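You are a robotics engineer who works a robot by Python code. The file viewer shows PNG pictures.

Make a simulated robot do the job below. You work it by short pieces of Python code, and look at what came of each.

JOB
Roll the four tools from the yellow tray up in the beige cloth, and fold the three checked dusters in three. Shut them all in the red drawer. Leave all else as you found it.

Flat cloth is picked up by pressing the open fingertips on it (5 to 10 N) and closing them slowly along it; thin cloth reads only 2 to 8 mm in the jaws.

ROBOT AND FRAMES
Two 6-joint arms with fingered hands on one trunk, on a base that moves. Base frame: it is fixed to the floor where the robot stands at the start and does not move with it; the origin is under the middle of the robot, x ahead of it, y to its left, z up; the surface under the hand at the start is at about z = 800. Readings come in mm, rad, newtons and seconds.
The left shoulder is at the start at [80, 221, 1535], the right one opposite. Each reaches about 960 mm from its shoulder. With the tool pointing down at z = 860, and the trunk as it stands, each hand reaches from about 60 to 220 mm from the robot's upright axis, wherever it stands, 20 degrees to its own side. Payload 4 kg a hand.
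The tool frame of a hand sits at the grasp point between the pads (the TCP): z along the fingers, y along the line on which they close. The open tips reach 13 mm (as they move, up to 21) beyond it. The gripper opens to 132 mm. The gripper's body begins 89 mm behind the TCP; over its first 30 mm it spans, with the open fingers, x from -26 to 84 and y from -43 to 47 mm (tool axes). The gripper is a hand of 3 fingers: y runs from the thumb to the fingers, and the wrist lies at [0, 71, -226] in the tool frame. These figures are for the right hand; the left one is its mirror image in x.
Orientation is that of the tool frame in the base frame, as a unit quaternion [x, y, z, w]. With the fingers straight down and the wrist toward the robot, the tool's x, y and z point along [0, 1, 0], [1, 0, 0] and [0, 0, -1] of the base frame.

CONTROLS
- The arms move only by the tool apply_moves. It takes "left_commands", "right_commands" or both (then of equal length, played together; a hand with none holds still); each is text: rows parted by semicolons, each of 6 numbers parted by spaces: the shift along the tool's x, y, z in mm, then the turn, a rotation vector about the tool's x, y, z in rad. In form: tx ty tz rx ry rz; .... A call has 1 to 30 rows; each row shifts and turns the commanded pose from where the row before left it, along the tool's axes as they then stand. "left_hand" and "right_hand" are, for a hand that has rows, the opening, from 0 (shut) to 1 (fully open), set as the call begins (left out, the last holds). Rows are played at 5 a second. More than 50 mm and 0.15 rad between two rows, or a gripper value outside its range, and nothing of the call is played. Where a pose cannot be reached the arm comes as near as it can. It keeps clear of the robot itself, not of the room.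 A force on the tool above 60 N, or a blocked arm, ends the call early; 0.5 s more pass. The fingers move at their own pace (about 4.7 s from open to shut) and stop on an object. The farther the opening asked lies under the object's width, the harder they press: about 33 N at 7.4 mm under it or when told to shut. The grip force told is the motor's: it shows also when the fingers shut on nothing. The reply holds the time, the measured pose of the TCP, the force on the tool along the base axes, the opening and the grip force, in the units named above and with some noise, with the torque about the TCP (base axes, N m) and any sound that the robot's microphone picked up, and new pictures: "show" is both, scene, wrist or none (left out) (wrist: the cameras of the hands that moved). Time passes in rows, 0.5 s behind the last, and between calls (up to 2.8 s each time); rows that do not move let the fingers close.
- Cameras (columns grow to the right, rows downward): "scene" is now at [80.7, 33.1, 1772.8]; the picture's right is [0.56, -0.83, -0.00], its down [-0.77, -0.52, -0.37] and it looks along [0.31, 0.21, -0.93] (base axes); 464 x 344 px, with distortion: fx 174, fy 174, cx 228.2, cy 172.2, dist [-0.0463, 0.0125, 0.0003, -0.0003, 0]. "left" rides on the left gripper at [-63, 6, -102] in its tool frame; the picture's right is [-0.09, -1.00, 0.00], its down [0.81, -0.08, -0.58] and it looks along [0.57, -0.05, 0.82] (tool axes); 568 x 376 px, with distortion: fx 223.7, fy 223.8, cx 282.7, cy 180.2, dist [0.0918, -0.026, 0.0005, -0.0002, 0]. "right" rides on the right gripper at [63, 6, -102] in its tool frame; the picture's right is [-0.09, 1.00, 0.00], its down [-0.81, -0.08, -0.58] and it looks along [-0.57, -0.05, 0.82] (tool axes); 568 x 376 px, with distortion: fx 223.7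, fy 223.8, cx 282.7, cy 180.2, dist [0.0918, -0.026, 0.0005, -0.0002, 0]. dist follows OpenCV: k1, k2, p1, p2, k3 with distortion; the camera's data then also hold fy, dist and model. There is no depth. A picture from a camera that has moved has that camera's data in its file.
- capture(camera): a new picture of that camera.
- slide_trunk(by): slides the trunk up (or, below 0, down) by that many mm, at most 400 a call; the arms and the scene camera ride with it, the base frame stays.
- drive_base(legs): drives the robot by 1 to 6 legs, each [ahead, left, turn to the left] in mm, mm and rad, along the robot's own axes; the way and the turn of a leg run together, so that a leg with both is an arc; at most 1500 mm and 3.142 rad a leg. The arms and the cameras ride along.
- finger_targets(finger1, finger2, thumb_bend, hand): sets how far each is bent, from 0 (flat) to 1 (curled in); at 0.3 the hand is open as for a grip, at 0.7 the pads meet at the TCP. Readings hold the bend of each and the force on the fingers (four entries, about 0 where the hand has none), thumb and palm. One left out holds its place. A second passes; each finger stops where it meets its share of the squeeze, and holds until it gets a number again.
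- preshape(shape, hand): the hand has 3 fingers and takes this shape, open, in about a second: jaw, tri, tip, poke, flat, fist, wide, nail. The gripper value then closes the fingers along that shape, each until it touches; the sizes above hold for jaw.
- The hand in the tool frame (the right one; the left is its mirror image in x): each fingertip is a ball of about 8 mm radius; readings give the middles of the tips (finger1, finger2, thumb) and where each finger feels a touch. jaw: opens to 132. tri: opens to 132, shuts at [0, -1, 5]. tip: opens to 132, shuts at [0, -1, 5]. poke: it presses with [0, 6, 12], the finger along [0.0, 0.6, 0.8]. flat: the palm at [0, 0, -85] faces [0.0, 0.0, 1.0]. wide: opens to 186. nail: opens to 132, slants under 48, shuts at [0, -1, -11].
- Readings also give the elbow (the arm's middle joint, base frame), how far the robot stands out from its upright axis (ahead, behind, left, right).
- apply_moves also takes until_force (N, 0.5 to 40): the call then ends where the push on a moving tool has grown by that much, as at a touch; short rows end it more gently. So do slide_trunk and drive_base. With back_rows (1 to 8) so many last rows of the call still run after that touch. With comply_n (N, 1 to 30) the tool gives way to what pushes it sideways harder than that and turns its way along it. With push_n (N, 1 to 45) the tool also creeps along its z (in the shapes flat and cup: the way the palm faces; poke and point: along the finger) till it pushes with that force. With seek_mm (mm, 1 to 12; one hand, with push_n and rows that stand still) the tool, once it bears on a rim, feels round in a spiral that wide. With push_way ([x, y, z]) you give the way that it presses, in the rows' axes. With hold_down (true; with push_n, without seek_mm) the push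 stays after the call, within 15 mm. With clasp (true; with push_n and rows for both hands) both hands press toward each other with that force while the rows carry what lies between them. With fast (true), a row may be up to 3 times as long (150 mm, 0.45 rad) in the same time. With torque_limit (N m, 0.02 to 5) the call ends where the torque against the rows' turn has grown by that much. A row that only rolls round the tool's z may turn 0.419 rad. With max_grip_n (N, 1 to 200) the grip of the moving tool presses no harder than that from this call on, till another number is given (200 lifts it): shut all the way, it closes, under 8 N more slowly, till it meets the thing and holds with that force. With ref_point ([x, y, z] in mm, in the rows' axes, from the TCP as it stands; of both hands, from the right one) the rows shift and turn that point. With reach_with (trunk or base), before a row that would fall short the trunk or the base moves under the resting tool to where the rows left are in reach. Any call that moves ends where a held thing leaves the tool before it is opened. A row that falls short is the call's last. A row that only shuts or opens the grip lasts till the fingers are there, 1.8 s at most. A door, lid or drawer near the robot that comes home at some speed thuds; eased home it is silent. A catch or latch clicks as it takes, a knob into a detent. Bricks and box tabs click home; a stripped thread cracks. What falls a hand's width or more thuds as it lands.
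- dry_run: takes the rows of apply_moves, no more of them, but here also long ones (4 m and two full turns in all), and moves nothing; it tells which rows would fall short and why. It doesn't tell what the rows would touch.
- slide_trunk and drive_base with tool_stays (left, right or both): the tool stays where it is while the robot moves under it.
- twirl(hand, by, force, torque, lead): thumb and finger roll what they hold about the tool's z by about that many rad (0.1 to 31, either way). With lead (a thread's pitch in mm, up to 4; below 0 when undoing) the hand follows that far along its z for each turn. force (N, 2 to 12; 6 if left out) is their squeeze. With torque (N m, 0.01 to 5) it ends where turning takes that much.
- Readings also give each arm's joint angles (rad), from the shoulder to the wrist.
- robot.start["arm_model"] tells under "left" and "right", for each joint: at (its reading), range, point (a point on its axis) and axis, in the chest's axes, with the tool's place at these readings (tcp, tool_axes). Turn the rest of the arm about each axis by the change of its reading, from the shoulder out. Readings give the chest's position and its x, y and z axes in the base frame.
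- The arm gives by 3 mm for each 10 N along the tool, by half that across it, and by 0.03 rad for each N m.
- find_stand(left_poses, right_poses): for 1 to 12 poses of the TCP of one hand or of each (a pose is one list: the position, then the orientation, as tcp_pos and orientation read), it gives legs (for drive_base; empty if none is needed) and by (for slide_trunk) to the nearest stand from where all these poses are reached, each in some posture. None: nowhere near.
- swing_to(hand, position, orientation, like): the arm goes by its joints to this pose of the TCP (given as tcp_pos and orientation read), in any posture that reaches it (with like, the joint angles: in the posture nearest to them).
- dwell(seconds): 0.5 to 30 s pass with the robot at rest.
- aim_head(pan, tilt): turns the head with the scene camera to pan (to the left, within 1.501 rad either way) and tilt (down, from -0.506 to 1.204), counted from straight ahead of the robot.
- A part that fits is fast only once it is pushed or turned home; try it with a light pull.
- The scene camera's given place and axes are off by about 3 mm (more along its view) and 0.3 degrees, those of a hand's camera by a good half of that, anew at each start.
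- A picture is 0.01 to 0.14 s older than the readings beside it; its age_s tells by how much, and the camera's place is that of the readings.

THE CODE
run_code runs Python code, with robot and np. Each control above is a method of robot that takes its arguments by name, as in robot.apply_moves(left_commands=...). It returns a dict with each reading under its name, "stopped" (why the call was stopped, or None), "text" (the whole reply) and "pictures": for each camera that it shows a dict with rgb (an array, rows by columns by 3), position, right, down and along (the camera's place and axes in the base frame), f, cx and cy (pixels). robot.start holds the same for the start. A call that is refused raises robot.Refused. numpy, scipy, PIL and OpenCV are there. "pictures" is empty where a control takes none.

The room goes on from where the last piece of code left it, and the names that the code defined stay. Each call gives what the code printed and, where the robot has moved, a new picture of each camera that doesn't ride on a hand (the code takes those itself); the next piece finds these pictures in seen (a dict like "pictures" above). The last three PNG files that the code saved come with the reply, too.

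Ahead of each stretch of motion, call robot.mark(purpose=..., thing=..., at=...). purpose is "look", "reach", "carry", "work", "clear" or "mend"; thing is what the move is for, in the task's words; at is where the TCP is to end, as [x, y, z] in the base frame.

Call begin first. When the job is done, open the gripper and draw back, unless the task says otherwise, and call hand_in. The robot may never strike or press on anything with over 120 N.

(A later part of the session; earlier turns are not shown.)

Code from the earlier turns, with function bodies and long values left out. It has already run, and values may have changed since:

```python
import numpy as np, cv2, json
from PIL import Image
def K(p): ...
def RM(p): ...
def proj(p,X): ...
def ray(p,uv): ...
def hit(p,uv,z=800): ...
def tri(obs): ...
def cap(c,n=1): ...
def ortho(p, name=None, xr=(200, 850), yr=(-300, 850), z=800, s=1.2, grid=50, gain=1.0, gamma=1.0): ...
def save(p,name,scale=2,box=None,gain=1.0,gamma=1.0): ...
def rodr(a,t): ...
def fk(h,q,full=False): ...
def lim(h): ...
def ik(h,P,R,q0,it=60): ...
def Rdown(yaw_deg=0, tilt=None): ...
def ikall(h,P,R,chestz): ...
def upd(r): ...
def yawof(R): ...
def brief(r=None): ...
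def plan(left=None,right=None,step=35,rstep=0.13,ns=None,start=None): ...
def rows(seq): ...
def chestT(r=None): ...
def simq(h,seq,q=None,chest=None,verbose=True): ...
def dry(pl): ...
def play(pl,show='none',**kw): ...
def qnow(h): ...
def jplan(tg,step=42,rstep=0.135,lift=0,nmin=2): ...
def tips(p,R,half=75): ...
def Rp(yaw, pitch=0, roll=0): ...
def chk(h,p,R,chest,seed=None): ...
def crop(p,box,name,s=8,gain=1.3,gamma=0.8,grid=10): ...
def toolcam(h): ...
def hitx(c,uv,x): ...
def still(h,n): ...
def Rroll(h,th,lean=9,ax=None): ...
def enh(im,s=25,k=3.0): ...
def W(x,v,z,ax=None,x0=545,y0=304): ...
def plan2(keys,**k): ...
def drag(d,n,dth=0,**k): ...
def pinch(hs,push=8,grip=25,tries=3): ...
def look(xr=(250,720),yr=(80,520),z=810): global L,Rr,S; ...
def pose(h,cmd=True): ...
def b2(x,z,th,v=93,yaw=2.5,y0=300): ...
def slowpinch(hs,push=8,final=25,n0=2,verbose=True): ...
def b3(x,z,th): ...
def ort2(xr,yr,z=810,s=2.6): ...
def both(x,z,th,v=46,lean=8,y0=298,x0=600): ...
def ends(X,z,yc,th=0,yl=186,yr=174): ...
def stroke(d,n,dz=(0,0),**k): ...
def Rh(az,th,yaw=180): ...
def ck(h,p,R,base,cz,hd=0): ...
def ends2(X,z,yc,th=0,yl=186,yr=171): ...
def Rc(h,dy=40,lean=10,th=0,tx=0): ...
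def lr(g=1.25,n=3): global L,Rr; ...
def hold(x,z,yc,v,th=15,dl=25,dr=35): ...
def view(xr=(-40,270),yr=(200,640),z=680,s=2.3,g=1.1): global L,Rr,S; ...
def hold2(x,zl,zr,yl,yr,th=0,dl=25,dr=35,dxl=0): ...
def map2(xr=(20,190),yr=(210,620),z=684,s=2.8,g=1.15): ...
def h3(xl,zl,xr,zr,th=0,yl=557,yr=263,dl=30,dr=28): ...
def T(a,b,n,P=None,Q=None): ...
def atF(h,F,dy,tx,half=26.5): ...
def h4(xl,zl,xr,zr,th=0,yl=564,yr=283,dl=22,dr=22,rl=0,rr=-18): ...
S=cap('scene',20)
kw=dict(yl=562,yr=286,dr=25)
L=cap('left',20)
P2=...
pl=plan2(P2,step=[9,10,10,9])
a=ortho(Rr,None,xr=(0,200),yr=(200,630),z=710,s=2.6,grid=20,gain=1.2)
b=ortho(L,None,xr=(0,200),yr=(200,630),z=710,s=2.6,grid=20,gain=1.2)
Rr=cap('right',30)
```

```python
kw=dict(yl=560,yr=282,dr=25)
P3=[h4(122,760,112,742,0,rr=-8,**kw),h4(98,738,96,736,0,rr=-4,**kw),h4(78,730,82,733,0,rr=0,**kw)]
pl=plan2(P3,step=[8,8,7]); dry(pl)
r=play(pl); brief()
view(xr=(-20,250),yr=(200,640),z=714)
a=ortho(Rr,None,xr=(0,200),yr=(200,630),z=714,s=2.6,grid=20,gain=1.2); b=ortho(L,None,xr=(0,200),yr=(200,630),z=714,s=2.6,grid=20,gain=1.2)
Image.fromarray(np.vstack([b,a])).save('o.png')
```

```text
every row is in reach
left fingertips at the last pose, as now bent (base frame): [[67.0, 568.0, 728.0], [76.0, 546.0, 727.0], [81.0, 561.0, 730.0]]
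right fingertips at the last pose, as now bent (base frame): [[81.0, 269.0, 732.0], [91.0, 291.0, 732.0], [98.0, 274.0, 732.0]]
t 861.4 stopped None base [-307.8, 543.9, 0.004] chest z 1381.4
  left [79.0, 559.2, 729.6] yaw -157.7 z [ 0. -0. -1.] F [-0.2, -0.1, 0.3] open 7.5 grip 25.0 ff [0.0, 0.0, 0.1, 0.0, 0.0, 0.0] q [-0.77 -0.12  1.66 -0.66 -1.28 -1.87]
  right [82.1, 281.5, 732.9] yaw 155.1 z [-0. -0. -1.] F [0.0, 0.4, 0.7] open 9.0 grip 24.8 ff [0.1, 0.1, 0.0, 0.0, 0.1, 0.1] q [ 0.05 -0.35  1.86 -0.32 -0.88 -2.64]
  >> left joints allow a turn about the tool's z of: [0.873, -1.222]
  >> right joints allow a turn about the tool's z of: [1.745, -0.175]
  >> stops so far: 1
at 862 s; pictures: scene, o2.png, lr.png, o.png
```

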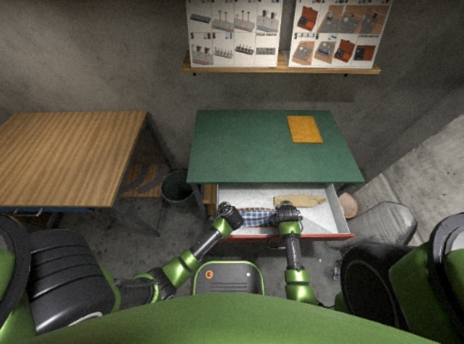

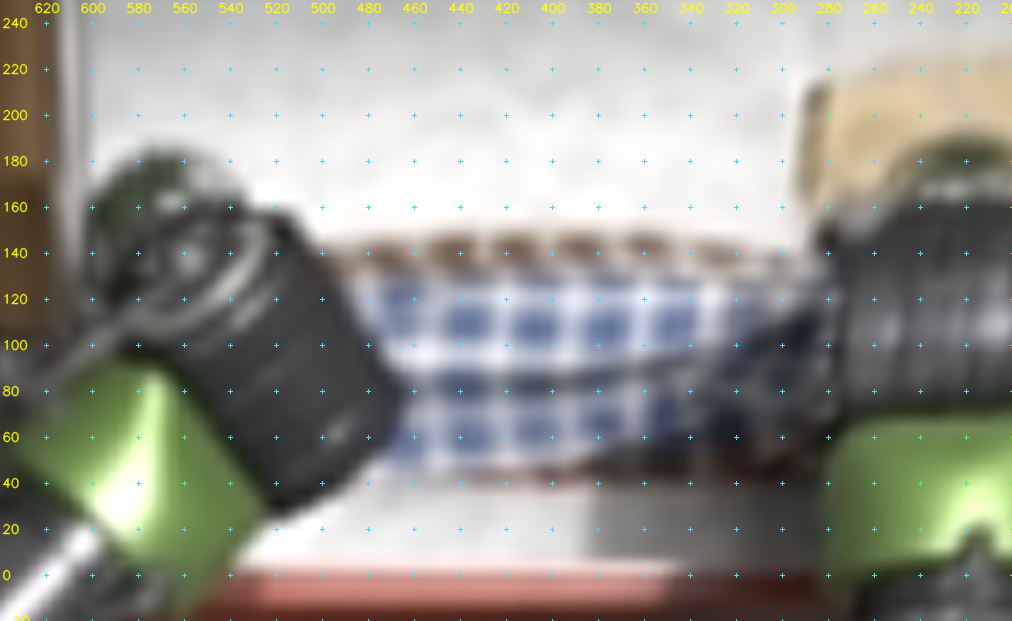

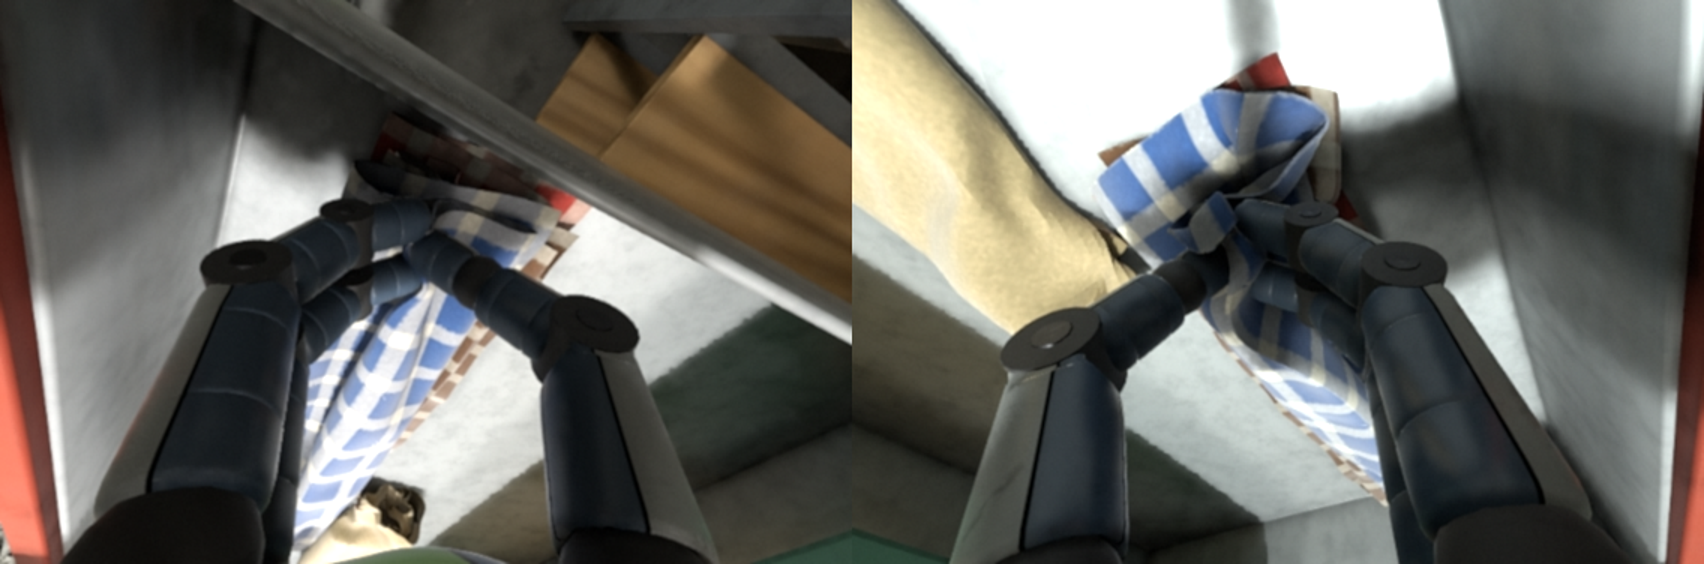

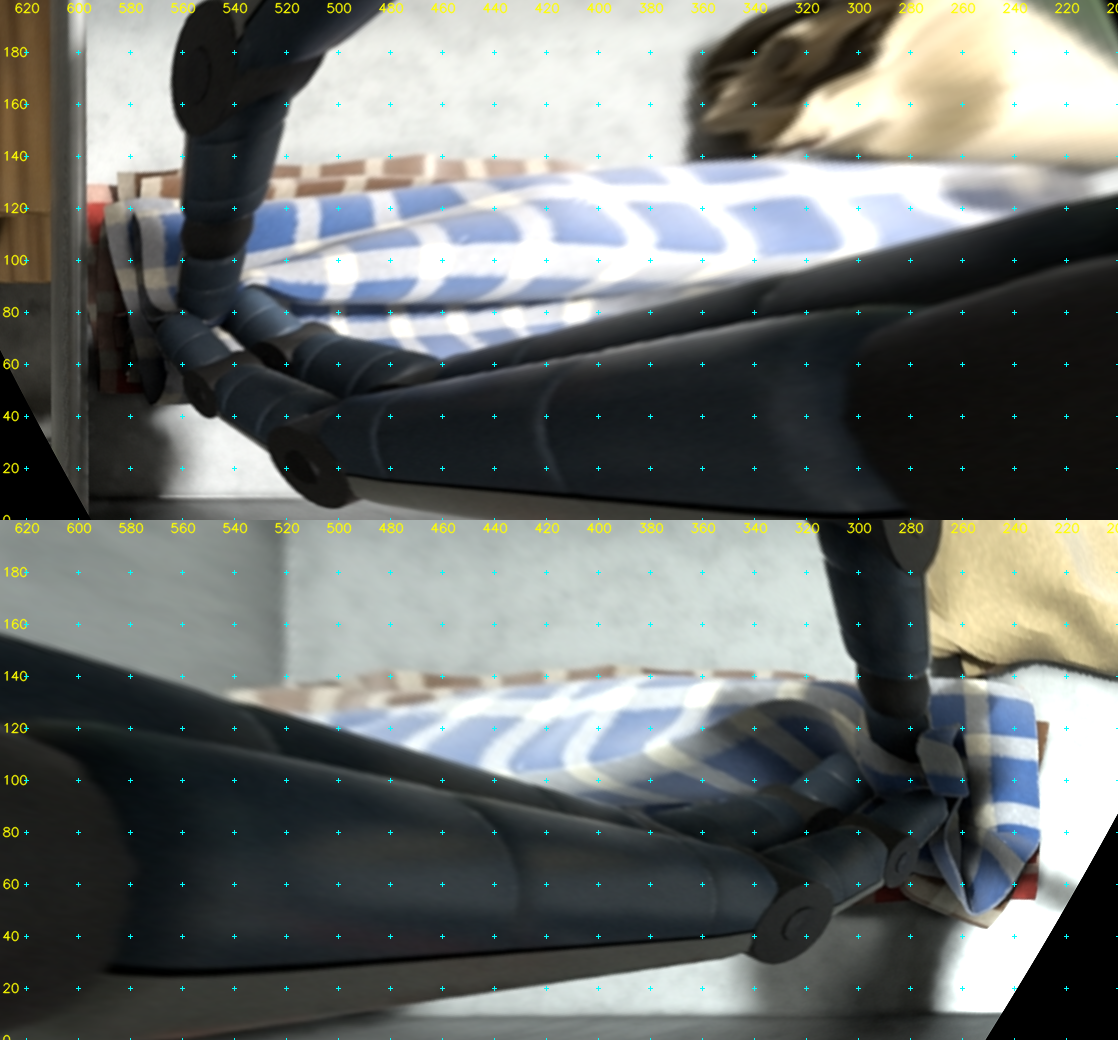

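```python
pl=plan2([h4(73,722,80,726,0,rr=0,**kw)],ns=[2]); r=play(pl)
r=play(still(['left','right'],8),push_n=2); brief()
robot.mark(purpose='clear',thing='blue checked duster',at=[80,282,850])
r=play(still(['left','right'],8),left_hand=0.36,right_hand=0.36,max_grip_n=25); brief()
lr(1.3,4)
```

```text
t 864.2 stopped None base [-307.8, 543.9, 0.004] chest z 1381.4
  left [72.3, 559.9, 718.5] yaw -157.8 z [ 0. -0. -1.] F [-0.3, 0.5, 0.6] open 7.5 grip 24.9 ff [0.1, 0.0, 0.1, 0.0, 0.0, 0.1] q [-0.78 -0.12  1.63 -0.67 -1.26 -1.84]
  right [80.4, 282.6, 725.0] yaw 155.1 z [-0. -0. -1.] F [-0.5, 0.4, 0.7] open 9.0 grip 25.2 ff [0.0, 0.0, 0.1, 0.0, 0.1, 0.1] q [ 0.05 -0.35  1.84 -0.33 -0.86 -2.62]
  >> left joints allow a turn about the tool's z of: [0.873, -1.222]
  >> right joints allow a turn about the tool's z of: [1.92, -0.175]
  >> stops so far: 1
t 866.6 stopped None base [-307.8, 543.9, 0.004] chest z 1381.4
  left [72.2, 559.8, 718.4] yaw -157.8 z [ 0. -0. -1.] F [-0.2, 0.3, 0.7] open 47.8 grip 0.0 ff [0.0, 0.1, 0.0, 0.0, 0.0, 0.0] q [-0.78 -0.12  1.63 -0.67 -1.26 -1.84]
  right [80.4, 282.6, 725.0] yaw 155.1 z [-0. -0. -1.] F [-0.5, 0.2, 0.6] open 48.1 grip 0.0 ff [0.0, 0.0, 0.0, 0.0, 0.0, 0.0] q [ 0.05 -0.35  1.84 -0.33 -0.86 -2.62]
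  >> left joints allow a turn about the tool's z of: [0.873, -1.222]
  >> right joints allow a turn about the tool's z of: [1.92, -0.175]
  >> stops so far: 1
at 867 s; pictures: scene, lr.png
```

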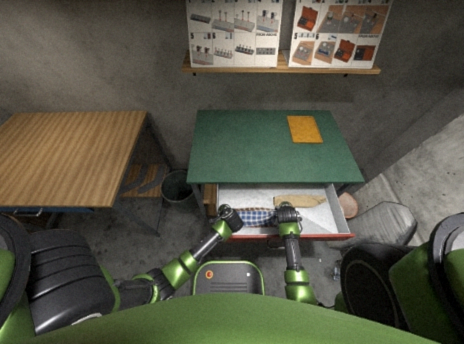

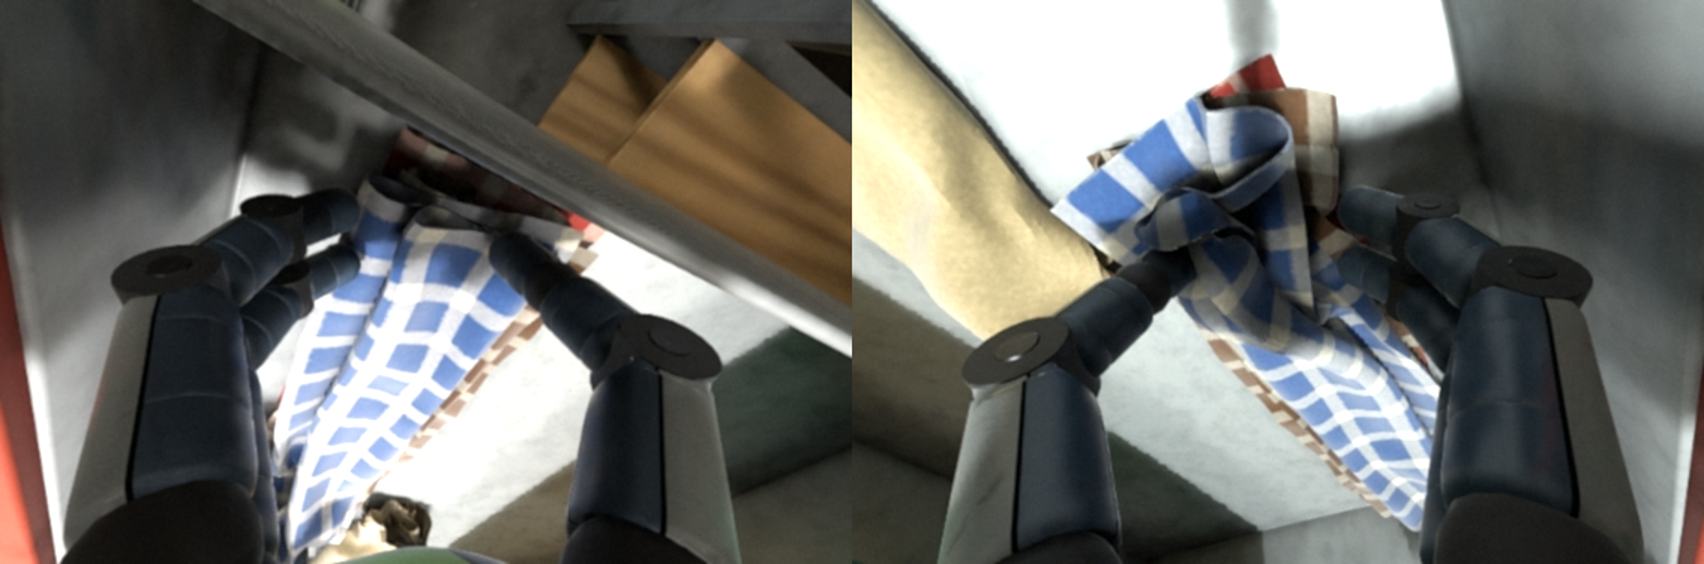

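```python
view(xr=(-20,250),yr=(200,640),z=712)
crop(L,(170,100,410,376),'a.png',4.2,1.3,0.85,10)
crop(Rr,(125,30,400,360),'b.png',3.6,1.4,0.85,10)
a=ortho(Rr,None,xr=(0,200),yr=(200,630),z=712,s=2.6,grid=20,gain=1.3); b=ortho(L,None,xr=(0,200),yr=(200,630),z=712,s=2.6,grid=20,gain=1.2)
Image.fromarray(np.vstack([b,a])).save('o.png')
```

```text
at 867 s; pictures: a.png, b.png, o.png
```

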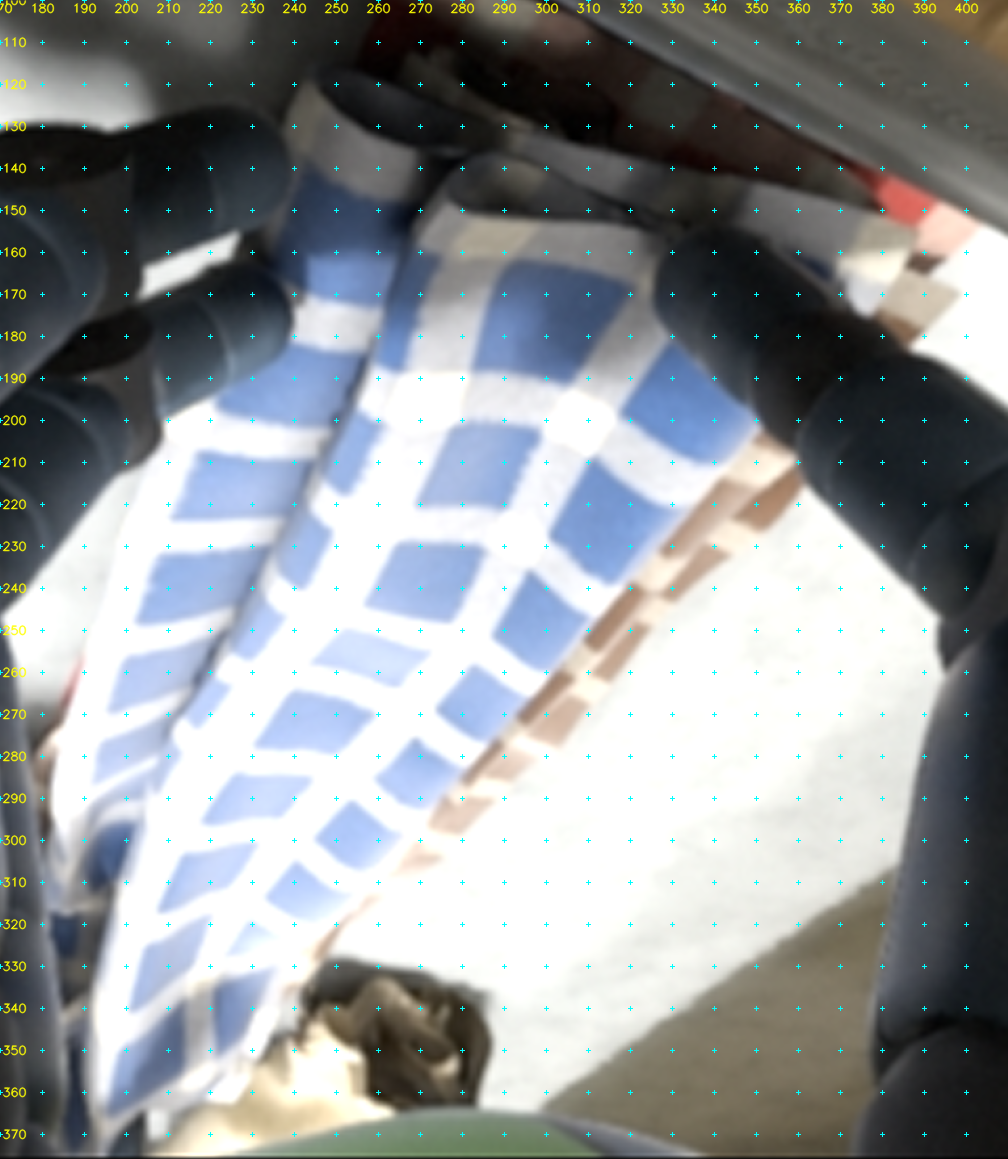

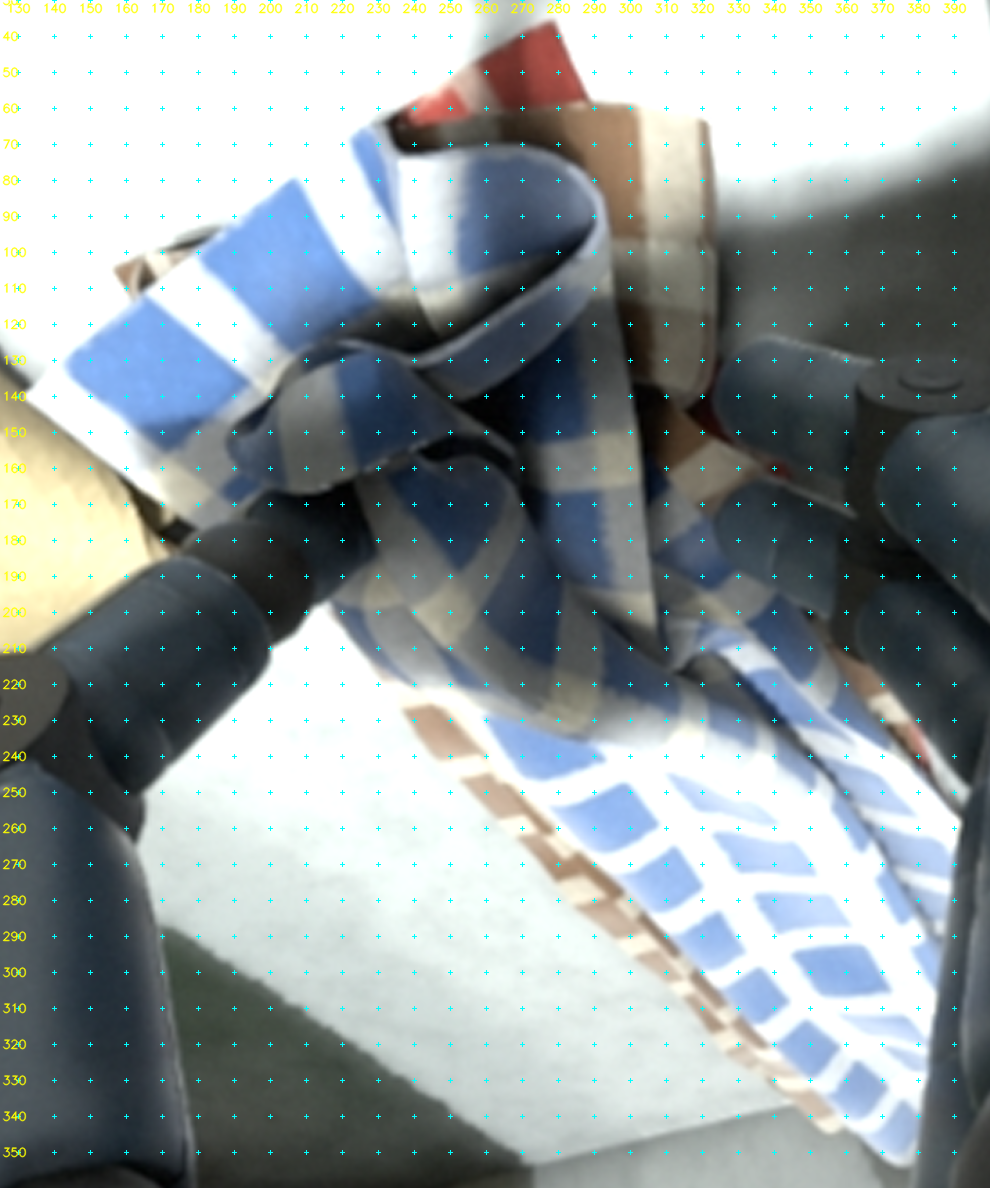

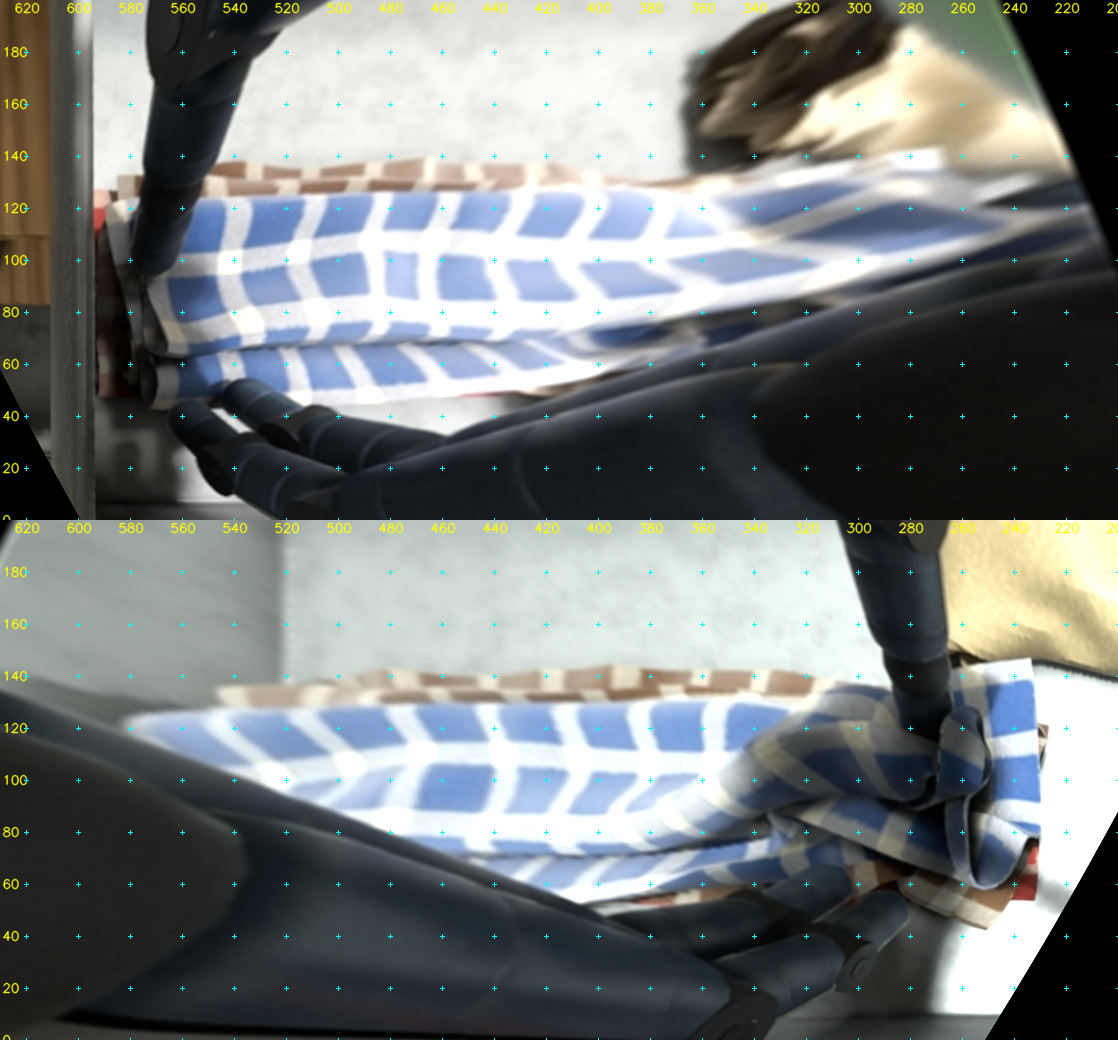

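```python
RL=pose('left')[1]; RR=pose('right')[1]
pl=plan(left=[([72,560,735],RL),([74,558,770],RL),([85,545,850],RL)],right=[([74,258,727],RR),([70,240,742],RR),([85,270,850],RR)],step=[6,9,22])
r=play(pl); brief()
view(xr=(-20,250),yr=(200,640),z=712)
map2(xr=(10,190),yr=(205,620),z=712)
crop(Rr,(175,40,365,220),'b.png',6,1.3,0.85,10)
```

```text
t 870.2 stopped None base [-307.8, 543.9, 0.004] chest z 1381.4
  left [85.7, 545.1, 849.5] yaw -157.8 z [ 0. -0. -1.] F [-0.6, 0.5, -0.3] open 47.8 grip 0.0 ff [0.1, 0.0, 0.0, 0.0, 0.1, 0.0] q [-0.79 -0.07  1.96 -0.64 -1.57 -2.07]
  right [83.6, 269.1, 849.6] yaw 155.1 z [-0. -0. -1.] F [-0.5, 0.0, 0.7] open 48.1 grip 0.2 ff [0.0, 0.0, 0.0, 0.0, 0.1, 0.0] q [ 0.1  -0.34  2.2  -0.23 -1.2  -2.8 ]
  >> left joints allow a turn about the tool's z of: [0.873, -0.698]
  >> right joints allow a turn about the tool's z of: [1.396, 0.0]
  >> stops so far: 1
at 870 s; pictures: scene, lr.png, o.png, b.png
```

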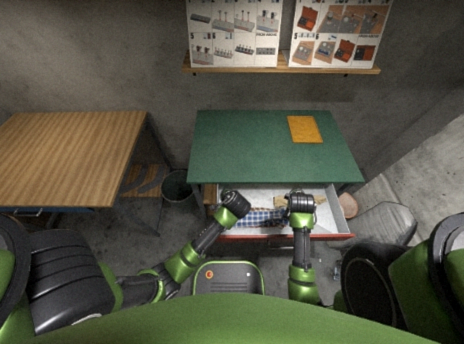

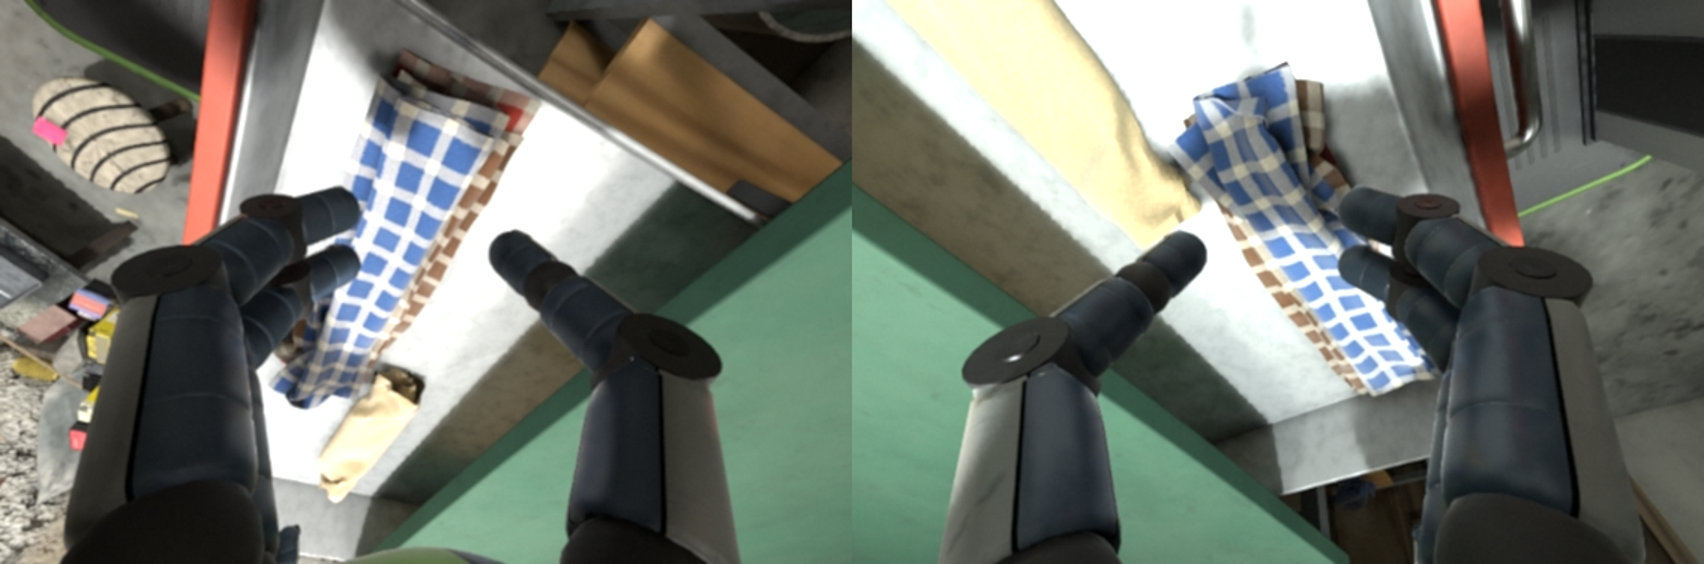

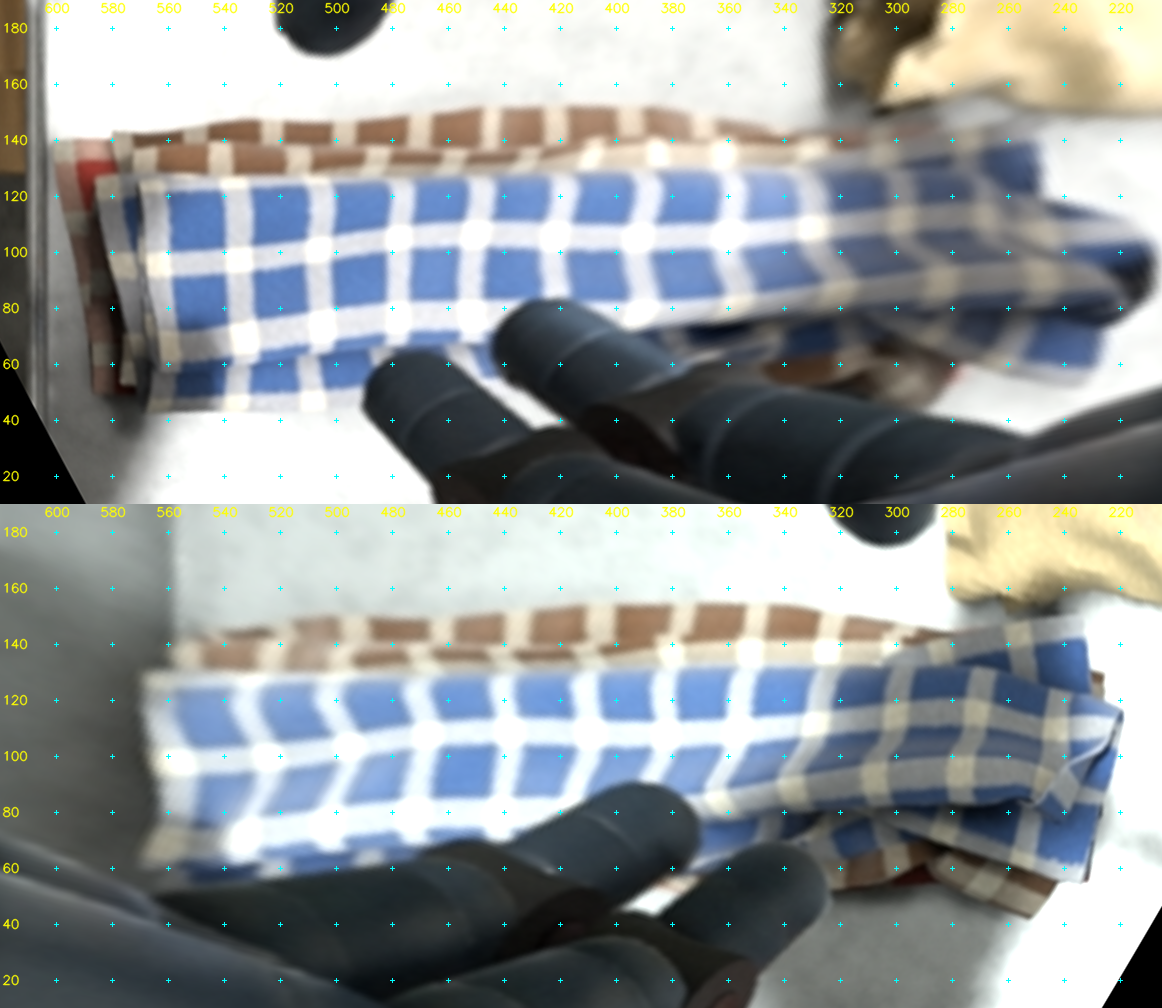

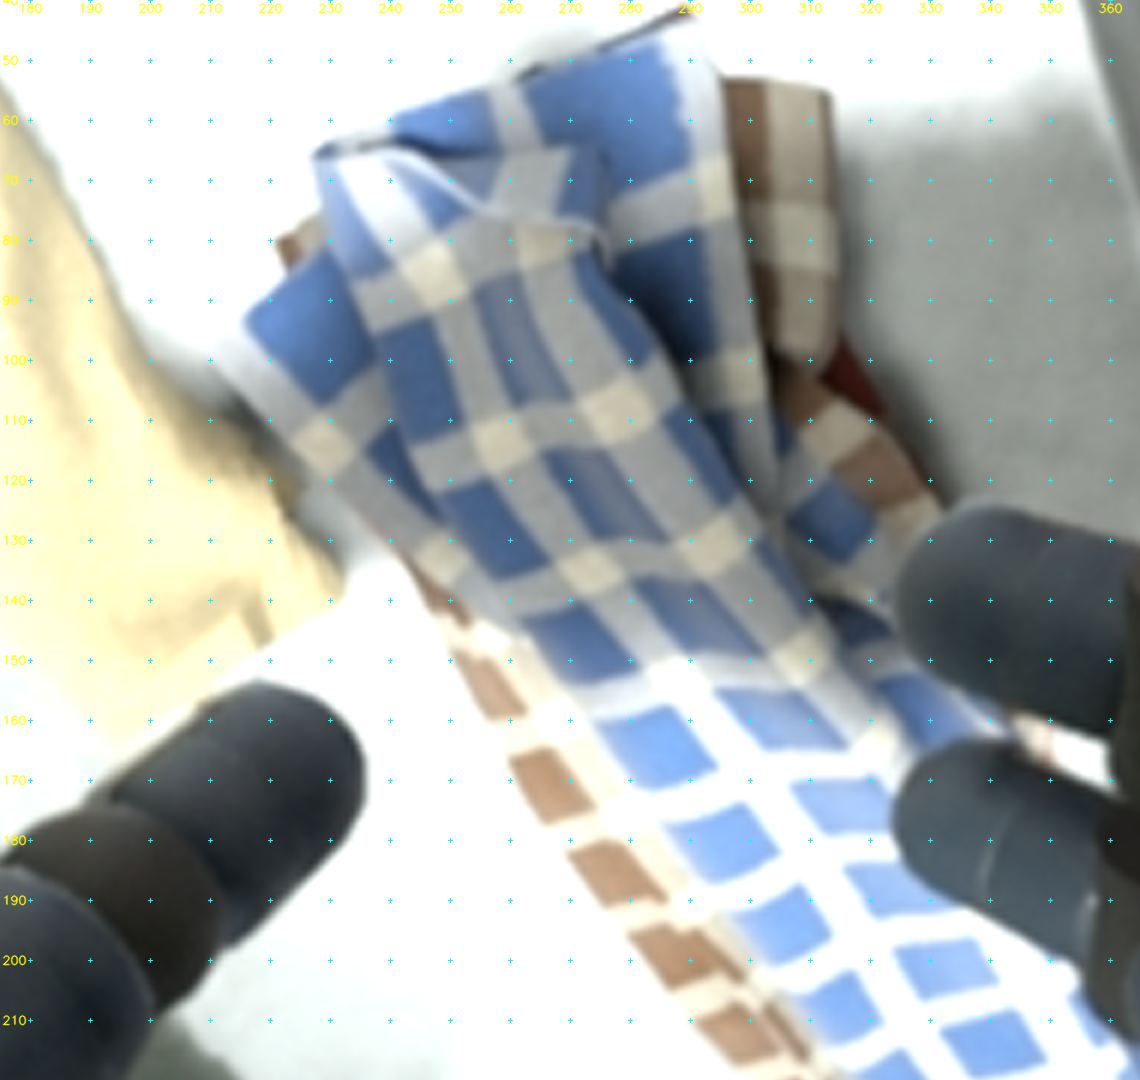

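```python
Lo=lambda x,y: proj(L,[[x,y,712]])[0]
Ro=lambda x,y: proj(Rr,[[x,y,712]])[0]
prs={'p2 s3':((101,507),(103,495)),'p2 s4':((105,478),(107,467)),'p2 s5':((107,451),(108,439)),'p2 s6':((107,422),(108,410)),'p2 s7':((105,392),(108,383)),'p2 s8':((107,360),(109,356)),'p2 s9':((109,331),(111,329)),'p2 s10':((112,298),(114,300)),'p2 s11':((114,268),(115,270)),
 'p1 s3':((71,505),(74,503)),'p1 s4':((76,478),(78,472)),'p1 s8':((81,358),(83,365)),'p1 s9':((85,325),(88,337)),'p1 s10':((89,286),(93,305)),'p1 s11':((90,246),(93,277))}
for k,(a,b) in prs.items():
    X,e=tri([(L,Lo(*a)),(Rr,Ro(*b))]); print(k,np.round(X,0),np.round(e,1))
crop(S,(232,200,300,235),'s.png',20,1.3,0.9,5)
```

```text
p2 s3 [104. 504. 704.] [0.9 0.7]
p2 s4 [108. 474. 705.] [0.9 0.7]
p2 s5 [109. 446. 704.] [0.4 0.4]
p2 s6 [109. 416. 704.] [0.4 0.4]
p2 s7 [108. 387. 706.] [1.1 1.1]
p2 s8 [109. 357. 710.] [0.7 0.8]
p2 s9 [110. 329. 711.] [0.7 0.8]
p2 s10 [113. 299. 713.] [0.6 0.8]
p2 s11 [114. 270. 713.] [0.3 0.4]
p1 s3 [ 73. 504. 711.] [1.4 1. ]
p1 s4 [ 77. 476. 708.] [0.9 0.7]
p1 s8 [ 82. 362. 716.] [0.7 0.8]
p1 s9 [ 86. 333. 719.] [1.  1.2]
p1 s10 [ 89. 301. 723.] [1.2 1.7]
p1 s11 [ 89. 272. 730.] [0.8 1.3]
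at 870 s; pictures: s.png
```

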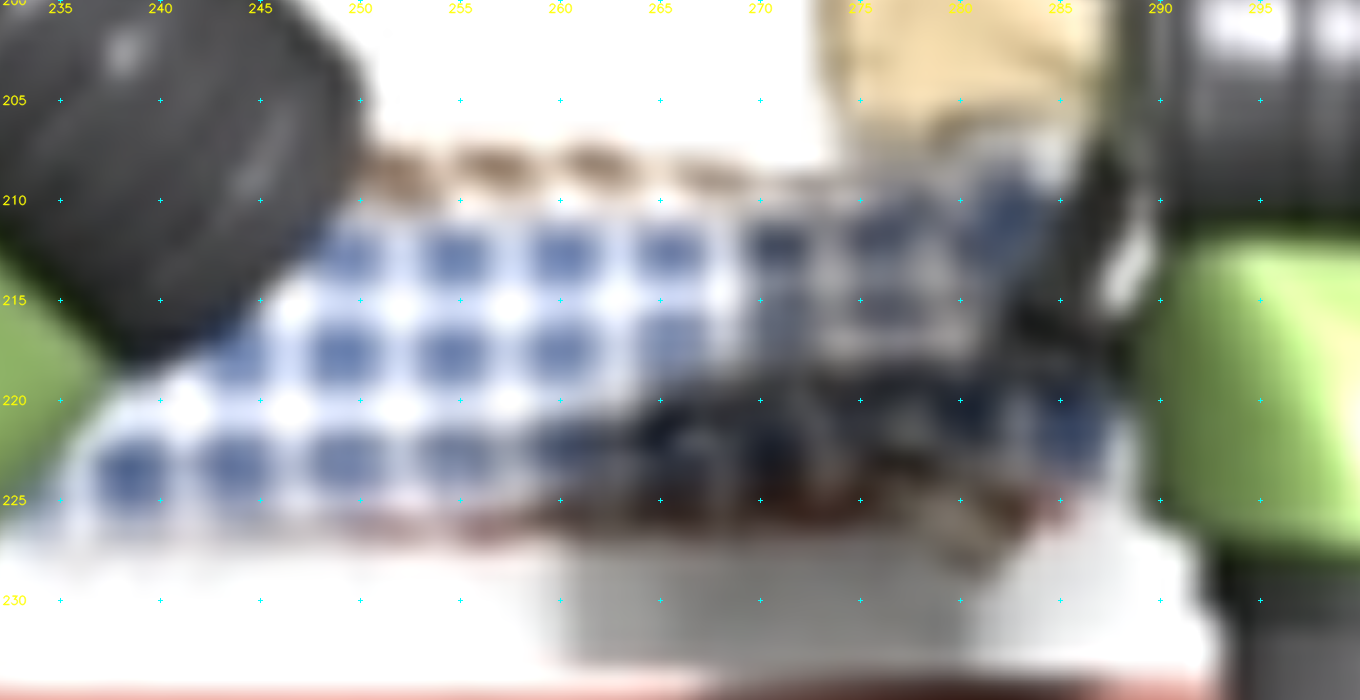

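```python
import inspect
view(xr=(-20,270),yr=(190,630),z=705,s=2.6)
brief()
```

```text
t 870.2 stopped None base [-307.8, 543.9, 0.004] chest z 1381.4
  left [85.7, 545.1, 849.5] yaw -157.8 z [ 0. -0. -1.] F [-0.6, 0.5, -0.3] open 47.8 grip 0.0 ff [0.1, 0.0, 0.0, 0.0, 0.1, 0.0] q [-0.79 -0.07  1.96 -0.64 -1.57 -2.07]
  right [83.6, 269.1, 849.6] yaw 155.1 z [-0. -0. -1.] F [-0.5, 0.0, 0.7] open 48.1 grip 0.2 ff [0.0, 0.0, 0.0, 0.0, 0.1, 0.0] q [ 0.1  -0.34  2.2  -0.23 -1.2  -2.8 ]
  >> left joints allow a turn about the tool's z of: [0.873, -0.698]
  >> right joints allow a turn about the tool's z of: [1.396, 0.0]
  >> stops so far: 1
at 870 s; pictures: o.png, o2.png, lr.png
```

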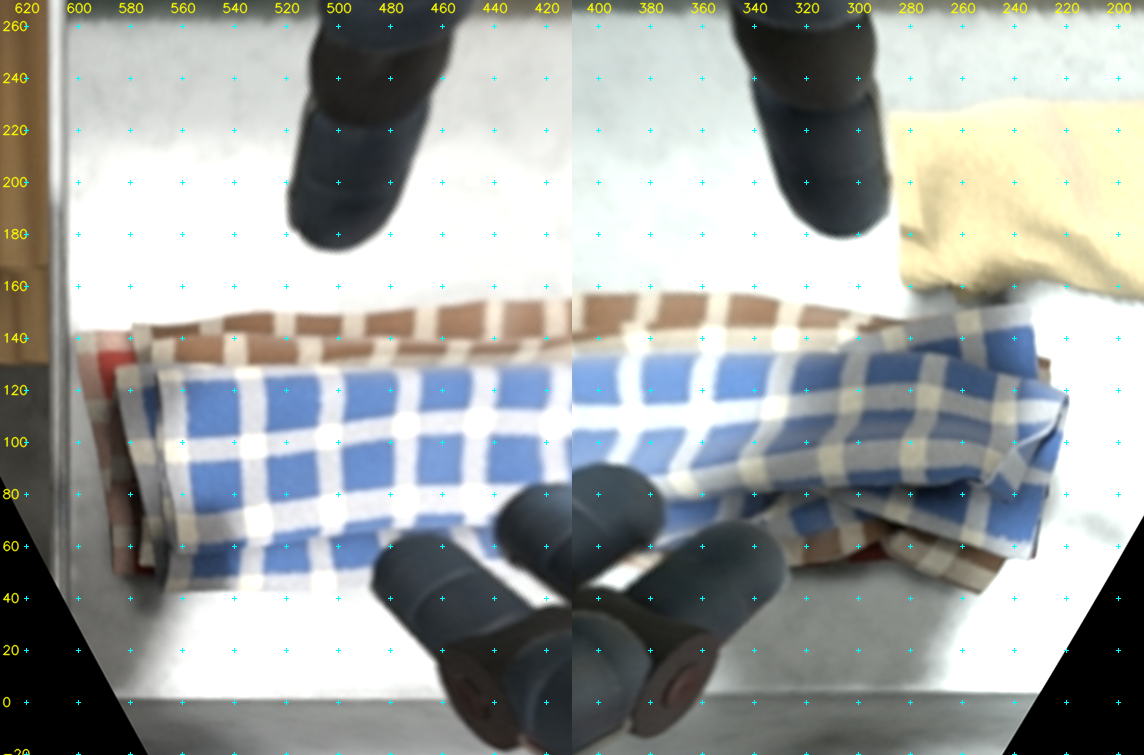

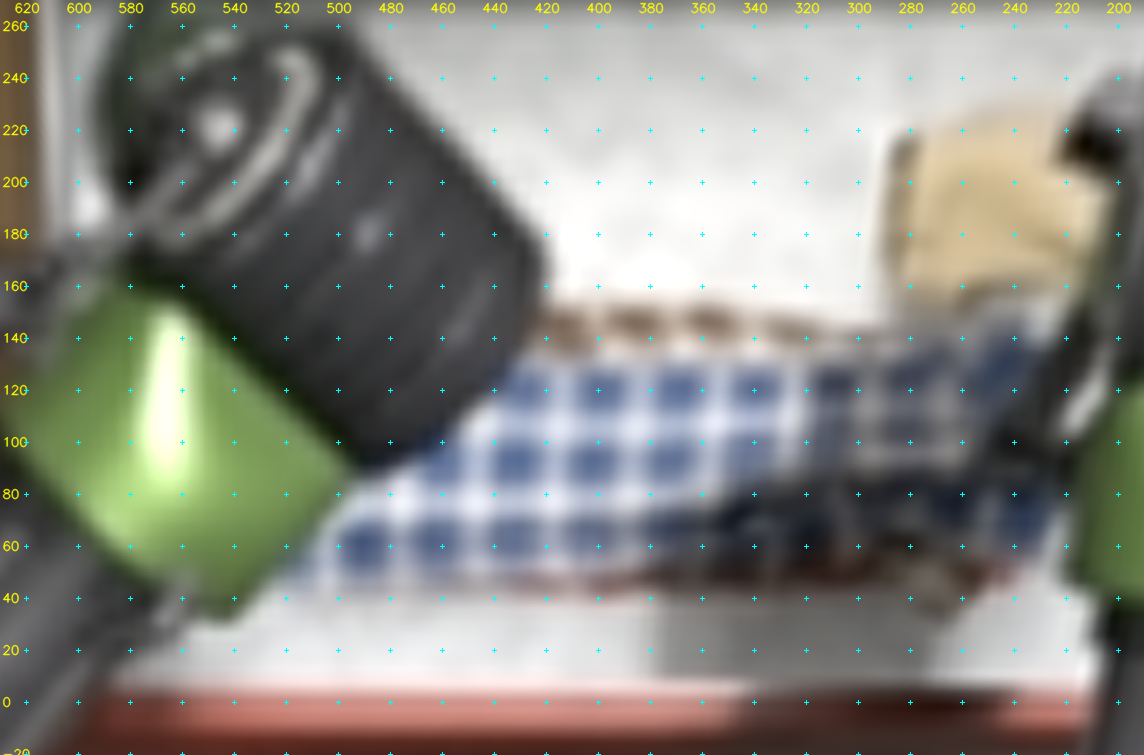

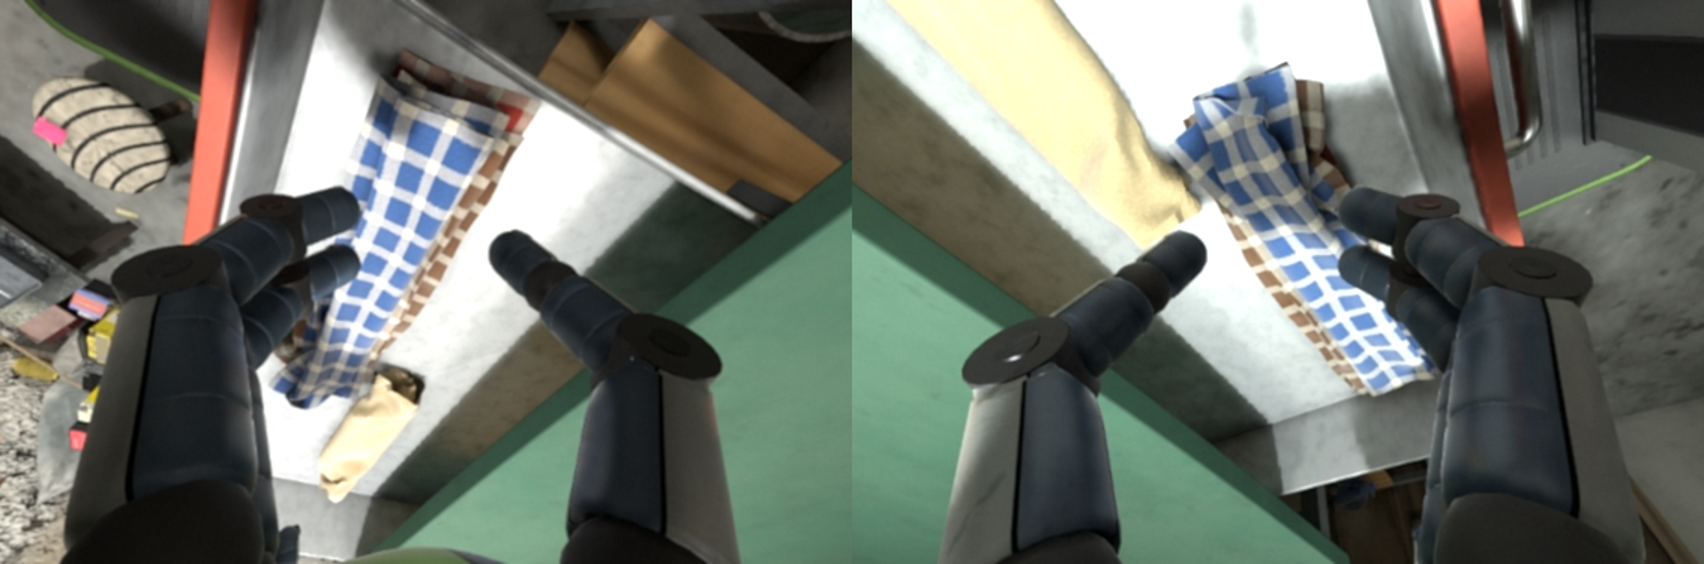

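```python
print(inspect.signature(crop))
L=cap('left',30); Rr=cap('right',30)
crop(L,(215,20,375,190),'a.png',7,1.15,0.85)
crop(Rr,(195,25,355,195),'b.png',7,1.25,0.85)
```

```text
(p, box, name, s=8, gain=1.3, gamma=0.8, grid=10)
at 870 s; pictures: a.png, b.png
```

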